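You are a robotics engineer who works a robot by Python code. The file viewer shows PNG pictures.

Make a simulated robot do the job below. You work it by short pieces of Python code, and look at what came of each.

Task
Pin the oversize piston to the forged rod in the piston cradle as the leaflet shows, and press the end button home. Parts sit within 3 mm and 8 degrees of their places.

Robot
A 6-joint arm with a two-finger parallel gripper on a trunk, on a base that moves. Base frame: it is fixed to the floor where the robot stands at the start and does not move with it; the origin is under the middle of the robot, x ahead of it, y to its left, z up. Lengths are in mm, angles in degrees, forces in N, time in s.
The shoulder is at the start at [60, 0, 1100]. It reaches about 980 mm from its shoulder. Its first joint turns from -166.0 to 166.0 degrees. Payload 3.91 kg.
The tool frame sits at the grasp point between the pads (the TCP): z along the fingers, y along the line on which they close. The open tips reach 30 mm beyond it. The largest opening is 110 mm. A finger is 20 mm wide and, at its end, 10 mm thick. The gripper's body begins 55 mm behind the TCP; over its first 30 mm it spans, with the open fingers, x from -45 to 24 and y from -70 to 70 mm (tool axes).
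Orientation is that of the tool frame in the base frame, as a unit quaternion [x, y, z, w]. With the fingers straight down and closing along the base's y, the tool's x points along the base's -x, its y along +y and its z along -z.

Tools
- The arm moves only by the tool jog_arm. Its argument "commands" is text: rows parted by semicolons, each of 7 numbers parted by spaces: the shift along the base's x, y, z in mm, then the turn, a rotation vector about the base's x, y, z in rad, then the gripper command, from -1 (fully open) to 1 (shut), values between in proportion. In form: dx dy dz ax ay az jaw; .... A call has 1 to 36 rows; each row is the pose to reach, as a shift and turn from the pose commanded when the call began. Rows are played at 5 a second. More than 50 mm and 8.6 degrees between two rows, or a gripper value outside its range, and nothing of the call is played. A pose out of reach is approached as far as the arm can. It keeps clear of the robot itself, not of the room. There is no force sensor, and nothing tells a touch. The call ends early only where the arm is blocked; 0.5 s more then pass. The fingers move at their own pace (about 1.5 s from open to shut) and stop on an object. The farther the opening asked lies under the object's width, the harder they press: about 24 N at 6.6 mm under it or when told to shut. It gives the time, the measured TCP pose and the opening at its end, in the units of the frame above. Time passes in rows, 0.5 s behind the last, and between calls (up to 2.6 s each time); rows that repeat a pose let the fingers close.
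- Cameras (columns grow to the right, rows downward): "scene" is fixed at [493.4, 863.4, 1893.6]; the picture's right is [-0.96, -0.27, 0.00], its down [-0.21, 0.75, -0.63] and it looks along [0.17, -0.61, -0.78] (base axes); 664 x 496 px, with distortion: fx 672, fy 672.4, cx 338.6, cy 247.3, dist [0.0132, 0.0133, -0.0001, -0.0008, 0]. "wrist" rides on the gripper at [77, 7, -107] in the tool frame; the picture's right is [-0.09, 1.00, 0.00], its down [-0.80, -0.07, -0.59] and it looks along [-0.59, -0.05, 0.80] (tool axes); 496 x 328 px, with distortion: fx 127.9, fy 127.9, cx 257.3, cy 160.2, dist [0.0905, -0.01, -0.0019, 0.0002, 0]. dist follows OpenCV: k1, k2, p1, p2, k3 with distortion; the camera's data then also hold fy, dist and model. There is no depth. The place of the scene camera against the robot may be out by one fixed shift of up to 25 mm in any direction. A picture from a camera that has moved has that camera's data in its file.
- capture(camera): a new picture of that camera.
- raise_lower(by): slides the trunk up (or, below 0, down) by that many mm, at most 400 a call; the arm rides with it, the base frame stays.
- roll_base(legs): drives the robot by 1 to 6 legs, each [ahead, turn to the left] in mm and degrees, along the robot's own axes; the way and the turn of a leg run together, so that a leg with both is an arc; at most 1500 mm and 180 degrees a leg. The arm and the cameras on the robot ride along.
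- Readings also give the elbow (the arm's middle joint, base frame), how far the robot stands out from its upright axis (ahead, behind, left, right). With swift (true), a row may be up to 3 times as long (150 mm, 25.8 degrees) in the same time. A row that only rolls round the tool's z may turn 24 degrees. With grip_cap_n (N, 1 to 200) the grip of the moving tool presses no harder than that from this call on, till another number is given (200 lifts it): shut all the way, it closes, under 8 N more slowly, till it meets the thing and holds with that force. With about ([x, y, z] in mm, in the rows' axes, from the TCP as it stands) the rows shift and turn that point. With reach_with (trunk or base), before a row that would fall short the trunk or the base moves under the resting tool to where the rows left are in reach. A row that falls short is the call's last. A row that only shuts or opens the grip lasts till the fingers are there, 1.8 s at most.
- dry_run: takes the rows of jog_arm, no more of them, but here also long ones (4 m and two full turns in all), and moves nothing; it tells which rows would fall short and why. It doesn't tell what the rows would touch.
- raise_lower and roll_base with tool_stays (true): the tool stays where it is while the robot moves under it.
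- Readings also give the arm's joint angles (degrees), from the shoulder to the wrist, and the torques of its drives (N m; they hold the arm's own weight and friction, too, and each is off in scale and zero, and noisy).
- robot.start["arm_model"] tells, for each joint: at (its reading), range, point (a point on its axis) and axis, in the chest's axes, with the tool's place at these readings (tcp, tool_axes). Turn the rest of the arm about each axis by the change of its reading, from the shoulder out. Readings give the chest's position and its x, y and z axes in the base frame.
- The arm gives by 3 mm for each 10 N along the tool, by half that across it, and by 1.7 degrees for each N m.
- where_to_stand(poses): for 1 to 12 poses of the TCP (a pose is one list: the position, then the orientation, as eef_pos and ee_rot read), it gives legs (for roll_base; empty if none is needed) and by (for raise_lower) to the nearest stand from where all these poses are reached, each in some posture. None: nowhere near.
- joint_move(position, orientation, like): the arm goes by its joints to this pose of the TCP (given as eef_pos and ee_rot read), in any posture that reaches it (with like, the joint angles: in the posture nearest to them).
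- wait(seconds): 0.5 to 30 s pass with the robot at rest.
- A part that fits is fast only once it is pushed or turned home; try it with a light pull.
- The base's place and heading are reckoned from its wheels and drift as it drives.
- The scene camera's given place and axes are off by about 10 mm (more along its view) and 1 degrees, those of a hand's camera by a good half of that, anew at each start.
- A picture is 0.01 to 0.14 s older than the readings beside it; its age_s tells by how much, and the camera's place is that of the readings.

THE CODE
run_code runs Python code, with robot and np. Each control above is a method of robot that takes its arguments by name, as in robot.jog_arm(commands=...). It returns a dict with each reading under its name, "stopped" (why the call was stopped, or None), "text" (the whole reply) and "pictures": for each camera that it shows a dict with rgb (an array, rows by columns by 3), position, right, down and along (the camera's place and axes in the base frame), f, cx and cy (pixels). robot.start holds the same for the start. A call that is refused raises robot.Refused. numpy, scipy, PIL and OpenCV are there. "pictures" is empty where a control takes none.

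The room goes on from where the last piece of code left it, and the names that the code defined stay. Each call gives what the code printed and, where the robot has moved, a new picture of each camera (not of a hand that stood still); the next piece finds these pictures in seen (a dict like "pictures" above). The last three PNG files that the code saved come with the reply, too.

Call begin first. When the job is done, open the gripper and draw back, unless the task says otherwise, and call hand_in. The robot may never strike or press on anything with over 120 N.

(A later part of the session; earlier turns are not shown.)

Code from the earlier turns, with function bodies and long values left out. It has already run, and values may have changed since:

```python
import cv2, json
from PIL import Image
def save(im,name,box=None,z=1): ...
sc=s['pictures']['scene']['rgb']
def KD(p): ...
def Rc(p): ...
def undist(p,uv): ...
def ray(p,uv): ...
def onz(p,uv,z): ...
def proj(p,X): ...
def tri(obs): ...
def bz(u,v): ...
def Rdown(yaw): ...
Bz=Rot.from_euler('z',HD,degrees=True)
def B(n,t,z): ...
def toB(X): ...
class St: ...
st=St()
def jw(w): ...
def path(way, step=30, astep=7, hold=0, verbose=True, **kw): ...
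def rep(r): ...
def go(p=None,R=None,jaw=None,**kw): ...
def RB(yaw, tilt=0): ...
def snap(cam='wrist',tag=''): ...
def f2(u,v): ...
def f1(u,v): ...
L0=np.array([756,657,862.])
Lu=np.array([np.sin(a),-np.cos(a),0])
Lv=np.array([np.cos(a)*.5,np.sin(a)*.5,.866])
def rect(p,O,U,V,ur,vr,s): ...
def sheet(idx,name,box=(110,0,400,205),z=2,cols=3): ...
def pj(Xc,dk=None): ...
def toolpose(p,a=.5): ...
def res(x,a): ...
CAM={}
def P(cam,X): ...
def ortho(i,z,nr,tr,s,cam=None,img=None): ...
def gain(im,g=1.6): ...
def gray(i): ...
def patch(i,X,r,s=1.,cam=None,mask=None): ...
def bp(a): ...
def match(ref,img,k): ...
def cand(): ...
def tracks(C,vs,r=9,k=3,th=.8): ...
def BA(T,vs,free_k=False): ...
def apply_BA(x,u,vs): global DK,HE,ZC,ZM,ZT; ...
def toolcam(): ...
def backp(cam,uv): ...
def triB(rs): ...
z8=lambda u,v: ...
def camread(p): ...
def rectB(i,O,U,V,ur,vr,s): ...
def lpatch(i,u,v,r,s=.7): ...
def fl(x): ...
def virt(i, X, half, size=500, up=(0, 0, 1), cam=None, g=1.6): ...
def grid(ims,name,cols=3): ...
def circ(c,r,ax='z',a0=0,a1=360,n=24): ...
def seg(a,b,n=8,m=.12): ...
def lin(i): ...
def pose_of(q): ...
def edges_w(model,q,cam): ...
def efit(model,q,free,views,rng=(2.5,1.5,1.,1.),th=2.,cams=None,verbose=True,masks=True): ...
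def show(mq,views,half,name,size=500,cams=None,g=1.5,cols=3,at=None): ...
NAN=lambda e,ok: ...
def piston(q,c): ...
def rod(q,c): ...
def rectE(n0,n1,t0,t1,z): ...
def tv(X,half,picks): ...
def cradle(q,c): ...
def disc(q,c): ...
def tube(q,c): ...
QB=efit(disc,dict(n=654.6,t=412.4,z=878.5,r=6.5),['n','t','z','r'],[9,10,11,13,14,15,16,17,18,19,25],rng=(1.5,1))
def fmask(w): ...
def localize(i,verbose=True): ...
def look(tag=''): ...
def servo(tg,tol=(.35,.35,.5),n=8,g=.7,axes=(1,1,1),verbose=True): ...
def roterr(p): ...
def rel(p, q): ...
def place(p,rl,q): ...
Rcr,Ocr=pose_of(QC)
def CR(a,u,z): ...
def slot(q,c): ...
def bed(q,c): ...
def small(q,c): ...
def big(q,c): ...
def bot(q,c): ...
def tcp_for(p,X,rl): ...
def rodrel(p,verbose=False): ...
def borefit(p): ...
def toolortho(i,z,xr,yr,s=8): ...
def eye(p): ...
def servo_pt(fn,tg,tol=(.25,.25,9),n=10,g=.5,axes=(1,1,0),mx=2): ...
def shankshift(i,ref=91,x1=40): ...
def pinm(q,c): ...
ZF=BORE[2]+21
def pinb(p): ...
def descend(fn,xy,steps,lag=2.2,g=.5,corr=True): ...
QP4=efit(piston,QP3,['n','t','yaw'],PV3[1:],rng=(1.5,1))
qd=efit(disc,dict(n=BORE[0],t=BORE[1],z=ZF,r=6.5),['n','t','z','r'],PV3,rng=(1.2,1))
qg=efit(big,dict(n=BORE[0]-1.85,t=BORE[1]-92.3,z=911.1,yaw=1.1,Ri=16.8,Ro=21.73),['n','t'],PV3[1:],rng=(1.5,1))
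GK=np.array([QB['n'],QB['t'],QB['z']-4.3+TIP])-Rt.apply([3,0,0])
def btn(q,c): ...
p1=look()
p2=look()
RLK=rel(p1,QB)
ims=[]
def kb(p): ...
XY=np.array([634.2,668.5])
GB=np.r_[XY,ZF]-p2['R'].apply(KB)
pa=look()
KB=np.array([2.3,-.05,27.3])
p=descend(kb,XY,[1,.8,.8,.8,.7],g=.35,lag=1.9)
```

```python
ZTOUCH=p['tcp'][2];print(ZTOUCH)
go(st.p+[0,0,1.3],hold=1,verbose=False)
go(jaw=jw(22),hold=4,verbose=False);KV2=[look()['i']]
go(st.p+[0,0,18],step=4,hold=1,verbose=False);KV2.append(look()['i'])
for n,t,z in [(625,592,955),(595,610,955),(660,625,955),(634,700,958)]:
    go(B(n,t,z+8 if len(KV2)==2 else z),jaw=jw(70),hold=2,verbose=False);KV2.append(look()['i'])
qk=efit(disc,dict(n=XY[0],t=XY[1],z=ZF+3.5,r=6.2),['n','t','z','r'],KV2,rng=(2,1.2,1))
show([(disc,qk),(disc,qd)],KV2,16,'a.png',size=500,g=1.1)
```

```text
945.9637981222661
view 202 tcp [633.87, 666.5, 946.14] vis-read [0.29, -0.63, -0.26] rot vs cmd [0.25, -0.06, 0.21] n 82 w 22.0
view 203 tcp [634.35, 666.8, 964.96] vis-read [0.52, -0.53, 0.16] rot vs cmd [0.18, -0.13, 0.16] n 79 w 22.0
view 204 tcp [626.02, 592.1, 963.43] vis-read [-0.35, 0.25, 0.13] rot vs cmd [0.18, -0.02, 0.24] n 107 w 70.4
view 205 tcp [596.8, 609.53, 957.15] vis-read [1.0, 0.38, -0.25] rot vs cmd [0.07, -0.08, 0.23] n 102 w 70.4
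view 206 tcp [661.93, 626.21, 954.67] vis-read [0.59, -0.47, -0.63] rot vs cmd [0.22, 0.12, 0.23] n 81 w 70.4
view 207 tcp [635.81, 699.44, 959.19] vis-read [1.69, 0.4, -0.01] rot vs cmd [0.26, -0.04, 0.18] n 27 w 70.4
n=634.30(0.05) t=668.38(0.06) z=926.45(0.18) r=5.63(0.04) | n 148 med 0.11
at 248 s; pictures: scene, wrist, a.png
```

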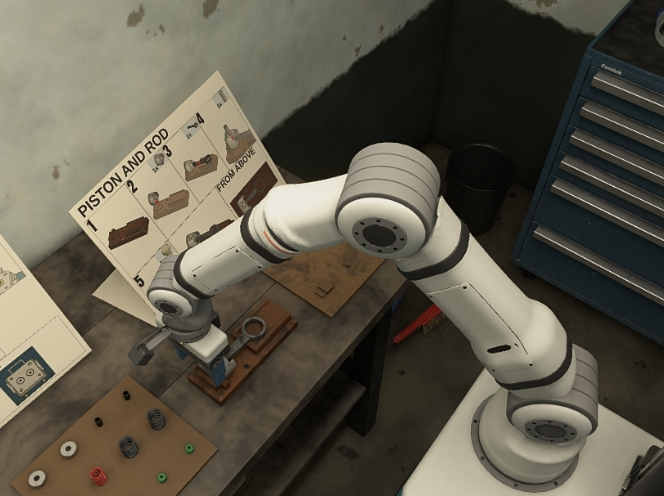

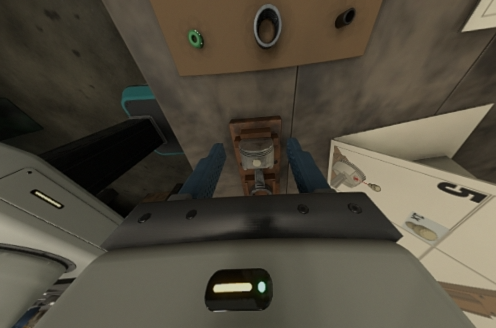

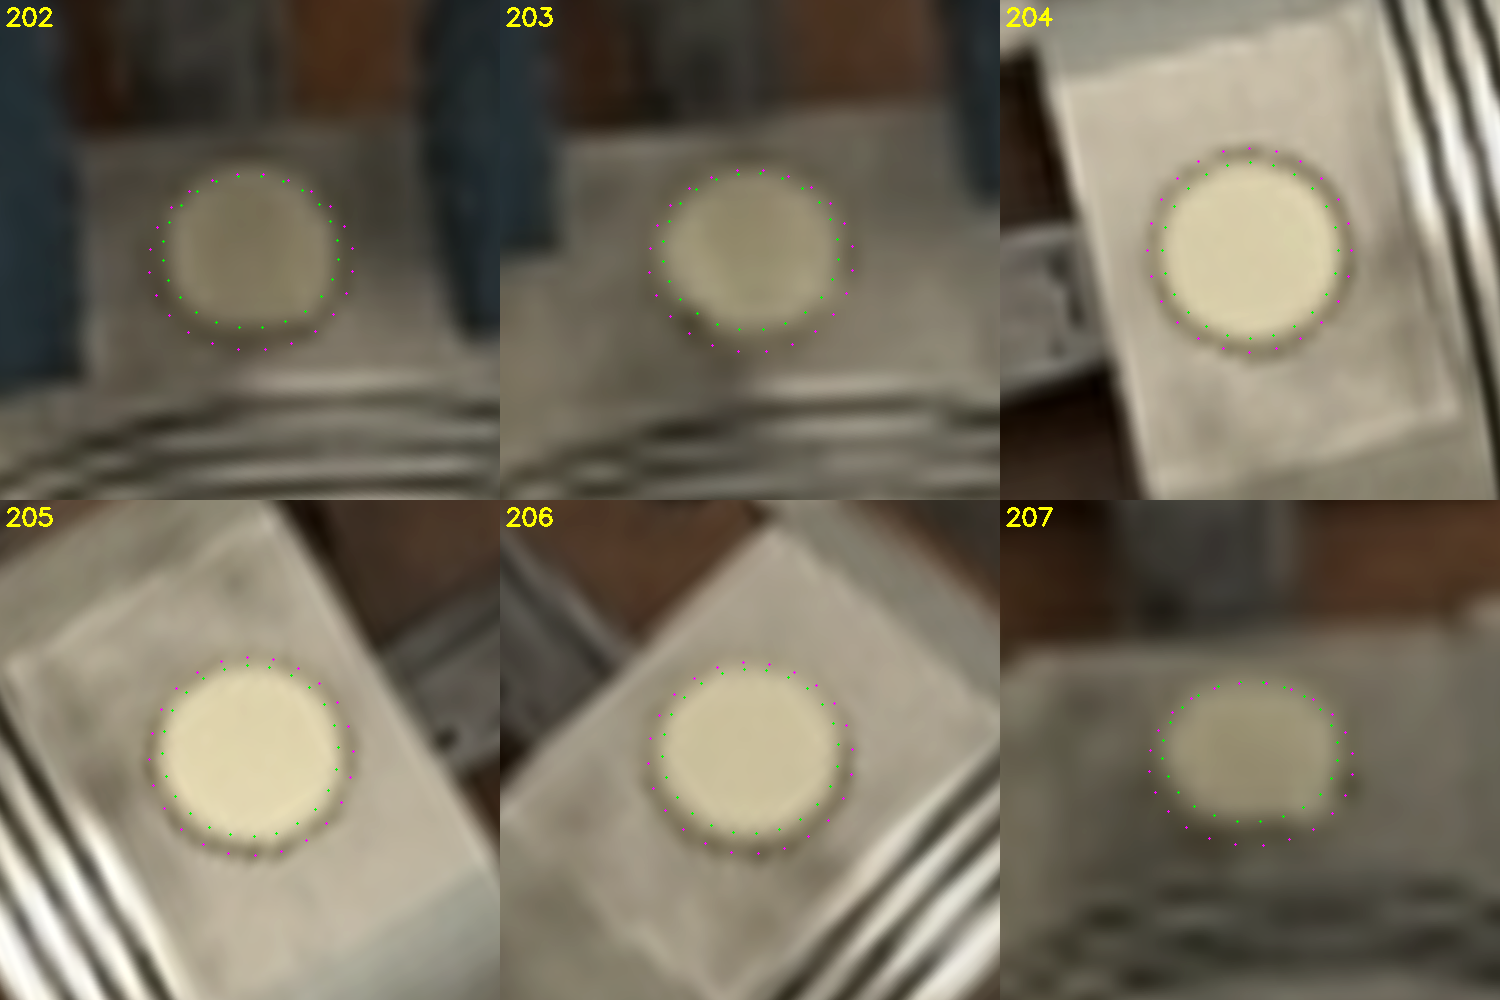

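```python
GP=np.r_[XY,0]-(Bz.inv()*st.R).apply([3,0,0]);GP[2]=ZTOUCH
go(B(*(GP+[-.6,0,14])),jaw=1,hold=6,step=12,grip_cap_n=24)
go(st.p+[0,0,-8],step=2,hold=1,verbose=False);p=servo(GP+[0,0,6],tol=(.6,.7,1),g=.5)
def pstep(dz,hold=1):
    r=go(st.p+[0,0,-dz],step=1,hold=hold,verbose=False);p=snap();t=localize(p['i'],False);c=toB(st.p)
    print(p['i'],'xy off',(t-GP)[:2].round(2).tolist(),'tip above face %.2f'%(t[2]-ZTOUCH),'lag %.1f'%(t[2]-c[2]),r['joint torques'][1::2],roterr(p).round(2).tolist(),r['stopped'])
    return r,p
for dz in (2,1,1,1,1,1.5,1.5,2,2):
    r,p=pstep(dz)
    if r['stopped']: break
grid([virt(p['i'],(634.2,668.5,920),40,800,g=1.5)[0]],'a.png',1)
```

```text
t 249.5 B [634.8 665.9 960.3] errB [1.3 0.4 0.3] rot err [-0.  -0.4 -0.1] w 0.0 q [-20.0, 31.8, 0.0, 107.3, 0.0, 40.6, 110.8] tau [-0.53, -20.46, 0.89, -7.11, -0.1, -0.1, 0.0]
   208 err [0.18, -0.67, -0.94] cmd-tg [-0.6, 0.0, -0.0]
209 xy off [0.52, 0.86] tip above face 4.22 lag 0.2 [-20.75, -6.86, -0.13] [0.02, -0.15, -0.07] None
210 xy off [-0.08, 0.31] tip above face 2.71 lag -0.3 [-21.0, -6.88, -0.21] [0.04, -0.16, -0.07] None
211 xy off [0.54, -0.07] tip above face 1.74 lag -0.3 [-20.82, -7.01, -0.15] [0.05, -0.17, -0.06] None
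212 xy off [0.63, -0.15] tip above face 1.49 lag 0.5 [-18.89, -6.69, -0.33] [0.08, -0.16, -0.08] None
213 xy off [0.6, -0.11] tip above face 1.51 lag 1.5 [-19.43, -6.36, -0.21] [0.09, -0.19, -0.06] None
214 xy off [0.8, -0.36] tip above face 1.63 lag 3.1 [-16.81, -5.73, -0.32] [0.22, -0.29, -0.03] None
215 xy off [0.77, -0.28] tip above face 1.72 lag 4.7 [-16.01, -5.05, -0.42] [0.2, -0.29, -0.06] None
216 xy off [0.72, -0.04] tip above face 1.48 lag 6.5 [-13.88, -3.16, -0.32] [0.01, -0.38, -0.06] None
217 xy off [0.52, -0.2] tip above face 1.41 lag 8.4 [-10.57, -1.71, -0.32] [0.12, -0.6, -0.06] None
at 257 s; pictures: scene, wrist, a.png
```

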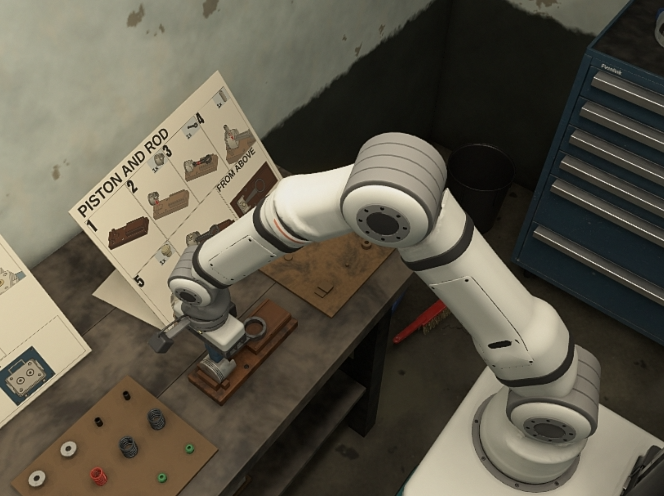

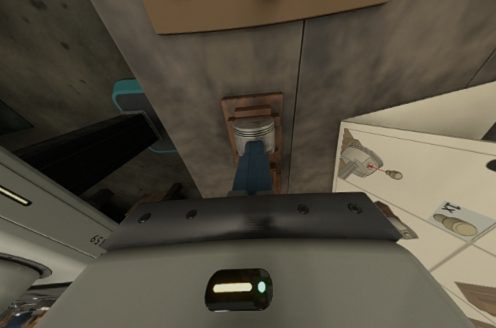

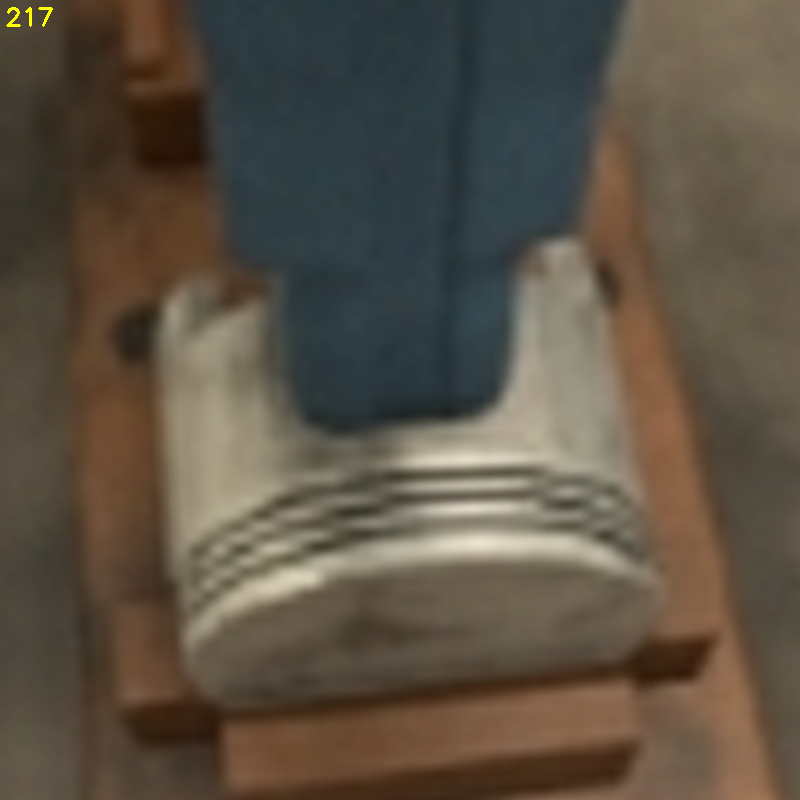

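```python
for dz in (2,2,2,2):
    r,p=pstep(dz,hold=2)
    if r['stopped']: break
```

```text
218 xy off [0.68, -0.14] tip above face 1.44 lag 10.4 [-9.08, -0.09, -0.11] [0.14, -0.62, -0.05] None
219 xy off [0.53, -0.32] tip above face 1.43 lag 12.4 [-6.51, 0.72, -0.05] [0.29, -0.76, -0.05] None
220 xy off [0.59, -0.24] tip above face 1.38 lag 14.4 [-4.42, 1.78, -0.1] [0.3, -0.79, -0.06] None
221 xy off [0.53, -0.37] tip above face 1.27 lag 16.3 [-2.08, 2.61, -0.19] [0.39, -0.86, -0.07] None
at 260 s; pictures: scene, wrist
```

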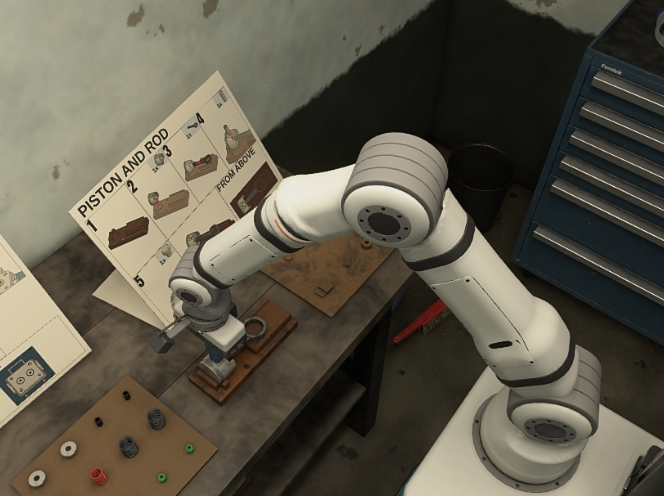

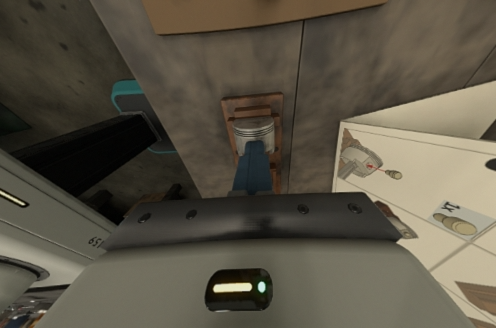

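```python
go(st.p+[0,0,18],step=1.5,hold=0,verbose=False);go(st.p+[0,0,22],step=4,hold=1,verbose=False)
go(jaw=jw(80),hold=4,verbose=False);FV=[look()['i']]
for n,t,z in [(625,592,960),(595,610,955),(660,625,955),(625,530,960)]:
    go(B(n,t,z),hold=2,verbose=False);FV.append(look()['i'])
QP5=efit(piston,QP4,['n','t','z','yaw','rx','ry'],FV[1:4],rng=(1.5,1));print('piston in cradle frame',Rcr.inv().apply(pose_of(QP5)[1]-Ocr))
qk=efit(disc,qk,['n','t','z','r'],FV[:4],rng=(1.2,1))
qg=efit(big,qg,['n','t','z'],FV[1:],rng=(1.5,1));print('big end in cradle frame',Rcr.inv().apply(pose_of(qg)[1]-Ocr))
a=gain(ortho(FV[1],911,(585,685),(495,715),5),1.6)
b=rectB(11,L0,Lu,-Lv,(255,420),(-100,-25),6.667)
Image.fromarray(np.vstack([a[:,:1100],gain(b,1.3)[:,:1100]])).save('a.png')
Image.fromarray(np.hstack([gain(rectB(i,L0,Lu,-Lv,(118,178),(-125,-65),9),1.3) for i in (3,7,30)])).save('b.png')
```

```text
view 222 tcp [635.1, 665.46, 971.46] vis-read [0.33, -0.3, -0.54] rot vs cmd [0.12, -0.23, -0.03] n 54 w 80.2
view 223 tcp [625.85, 589.79, 960.09] vis-read [-0.45, 0.76, 1.09] rot vs cmd [0.1, -0.18, -0.05] n 109 w 80.2
view 224 tcp [594.59, 610.68, 957.68] vis-read [-0.07, 0.26, -0.32] rot vs cmd [0.06, -0.18, -0.04] n 112 w 80.2
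view 225 tcp [659.74, 622.92, 958.96] vis-read [1.4, 0.09, -1.14] rot vs cmd [0.01, -0.01, -0.03] n 85 w 80.2
view 226 tcp [626.89, 530.84, 959.57] vis-read [0.01, 1.13, 0.17] rot vs cmd [0.02, -0.14, -0.05] n 122 w 80.2
n=634.34(0.07) t=668.44(0.10) z=903.80(0.20) yaw=1.20(0.14) rx=0.20(0.31) ry=-2.39(0.30) | n 209 med 0.19
piston in cradle frame [-0.  35.7 24.8]
n=634.29(0.06) t=668.50(0.06) z=926.49(0.27) r=5.75(0.04) | n 100 med 0.11
n=632.50(0.06) t=576.77(0.15) z=910.67(0.26) | n 265 med 0.19
big end in cradle frame [ -0.  -56.   31.7]
at 271 s; pictures: scene, wrist, a.png, b.png
```

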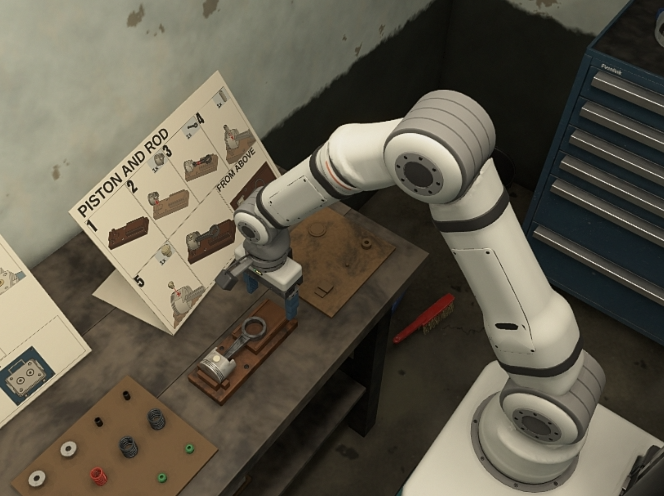

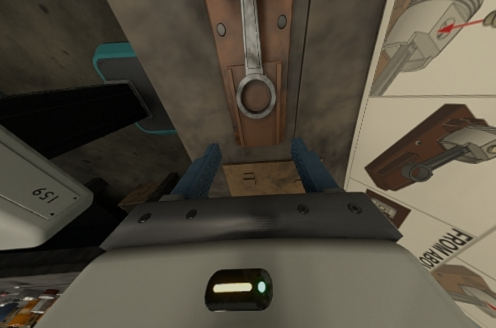

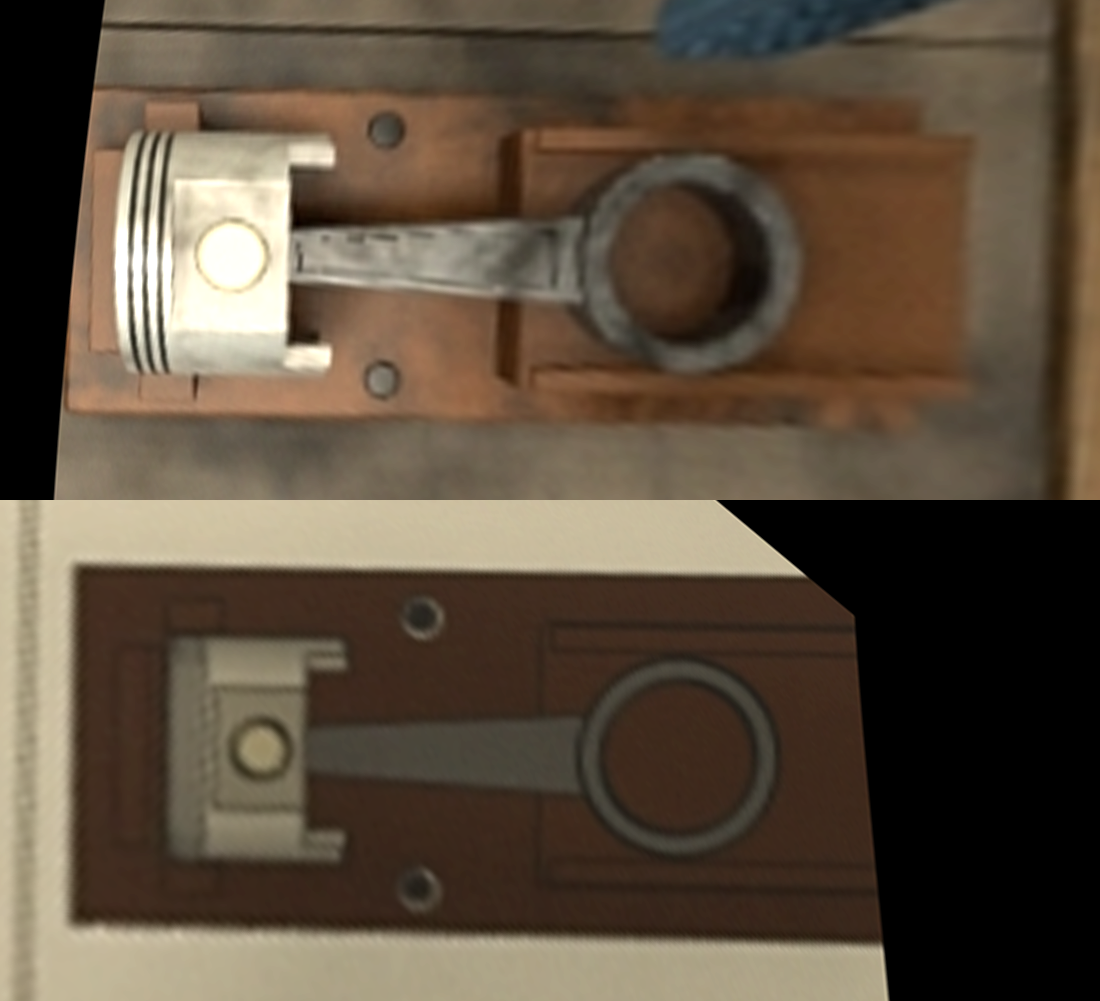

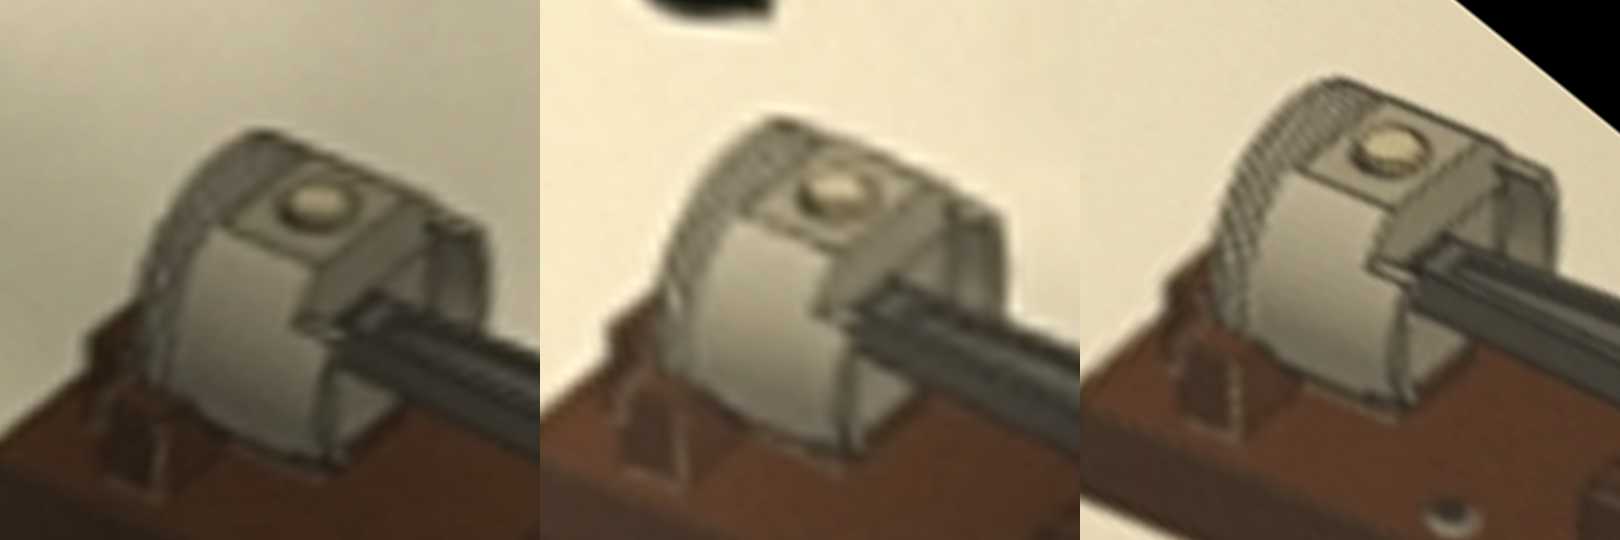

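```python
path([(B(625,530,1040),None,-1),(B(540,480,1130),RB(0),-1)],hold=3,astep=8)
sc2=robot.capture(camera='scene')['pictures']['scene']['rgb']
Image.fromarray(cv2.resize(np.hstack([sc[50:496,0:440],sc2[50:496,0:440]]),None,fx=2,fy=2,interpolation=cv2.INTER_CUBIC)).save('a.png')
```

```text
t 274.9 B [ 541.1  478.4 1131.3] errB [ 1.1 -1.6  1.3] rot err [0.1 0.  0.2] w 110.2 q [1.6, 2.7, 0.0, 118.8, -0.1, 58.5, -2.0] tau [-0.61, -10.75, 0.82, -8.92, -0.1, -0.1, 0.01]
at 275 s; pictures: scene, wrist, a.png
```

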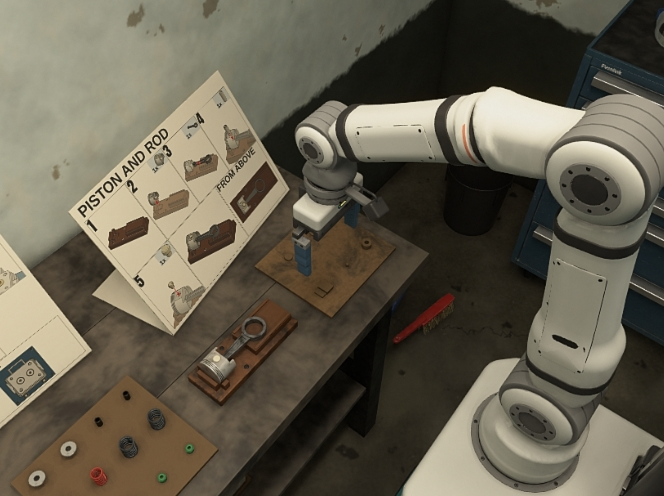

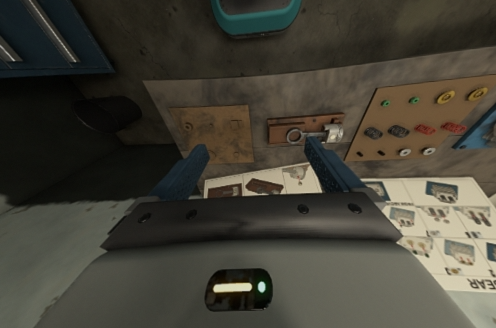

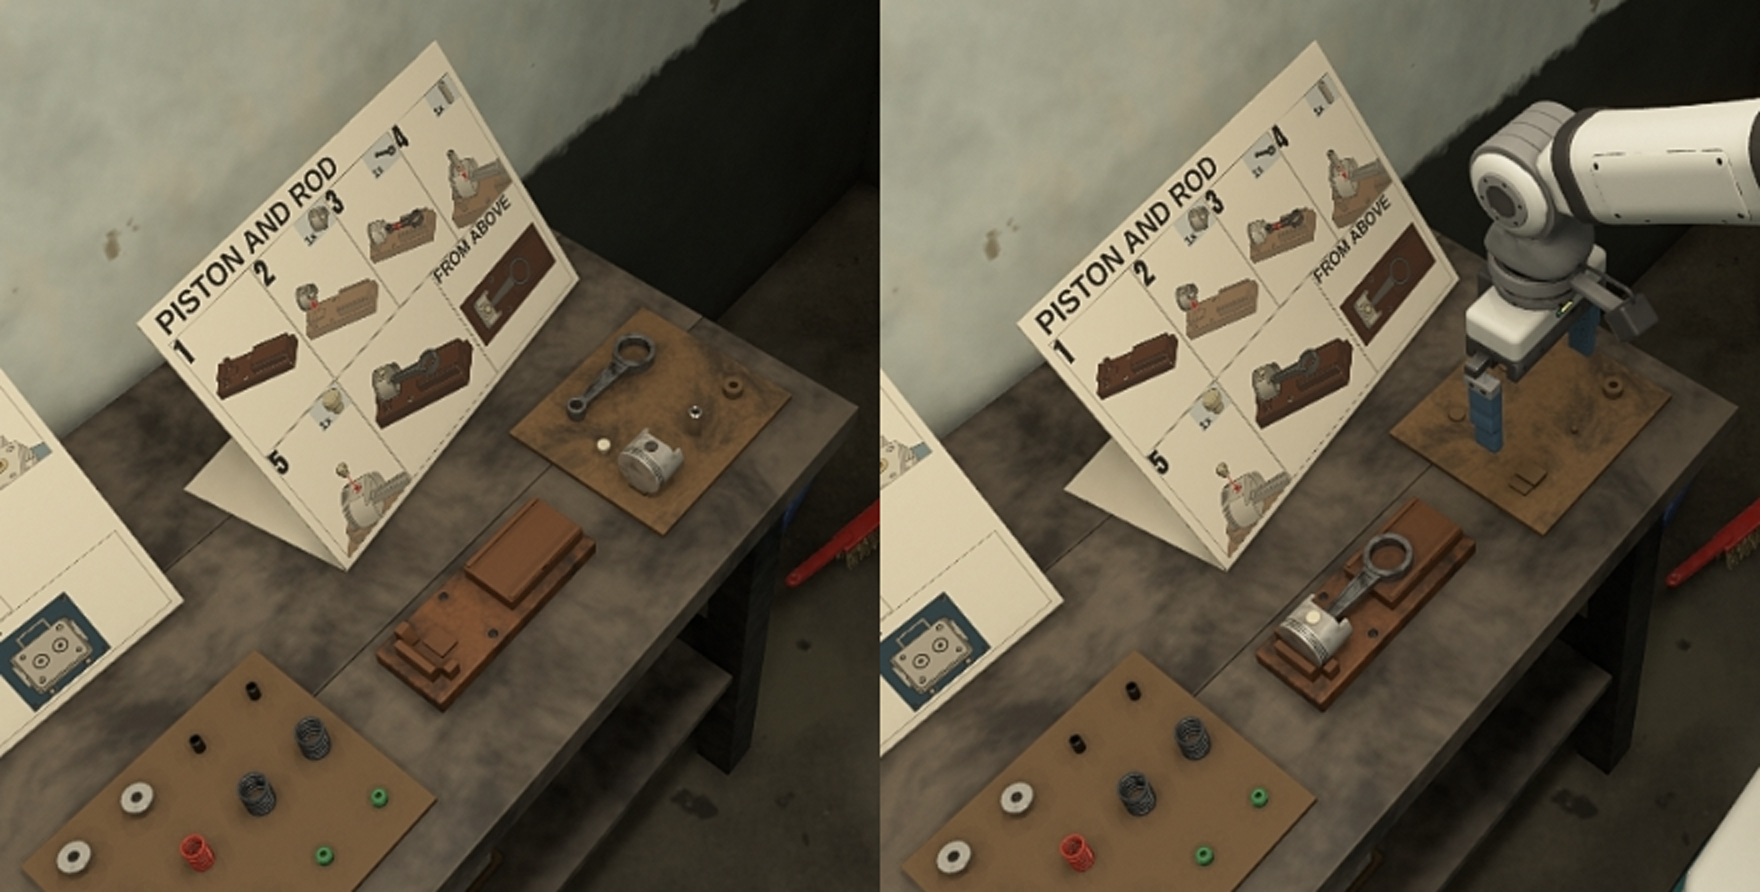

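Request:
hand_in()

```text
Handed in.
```

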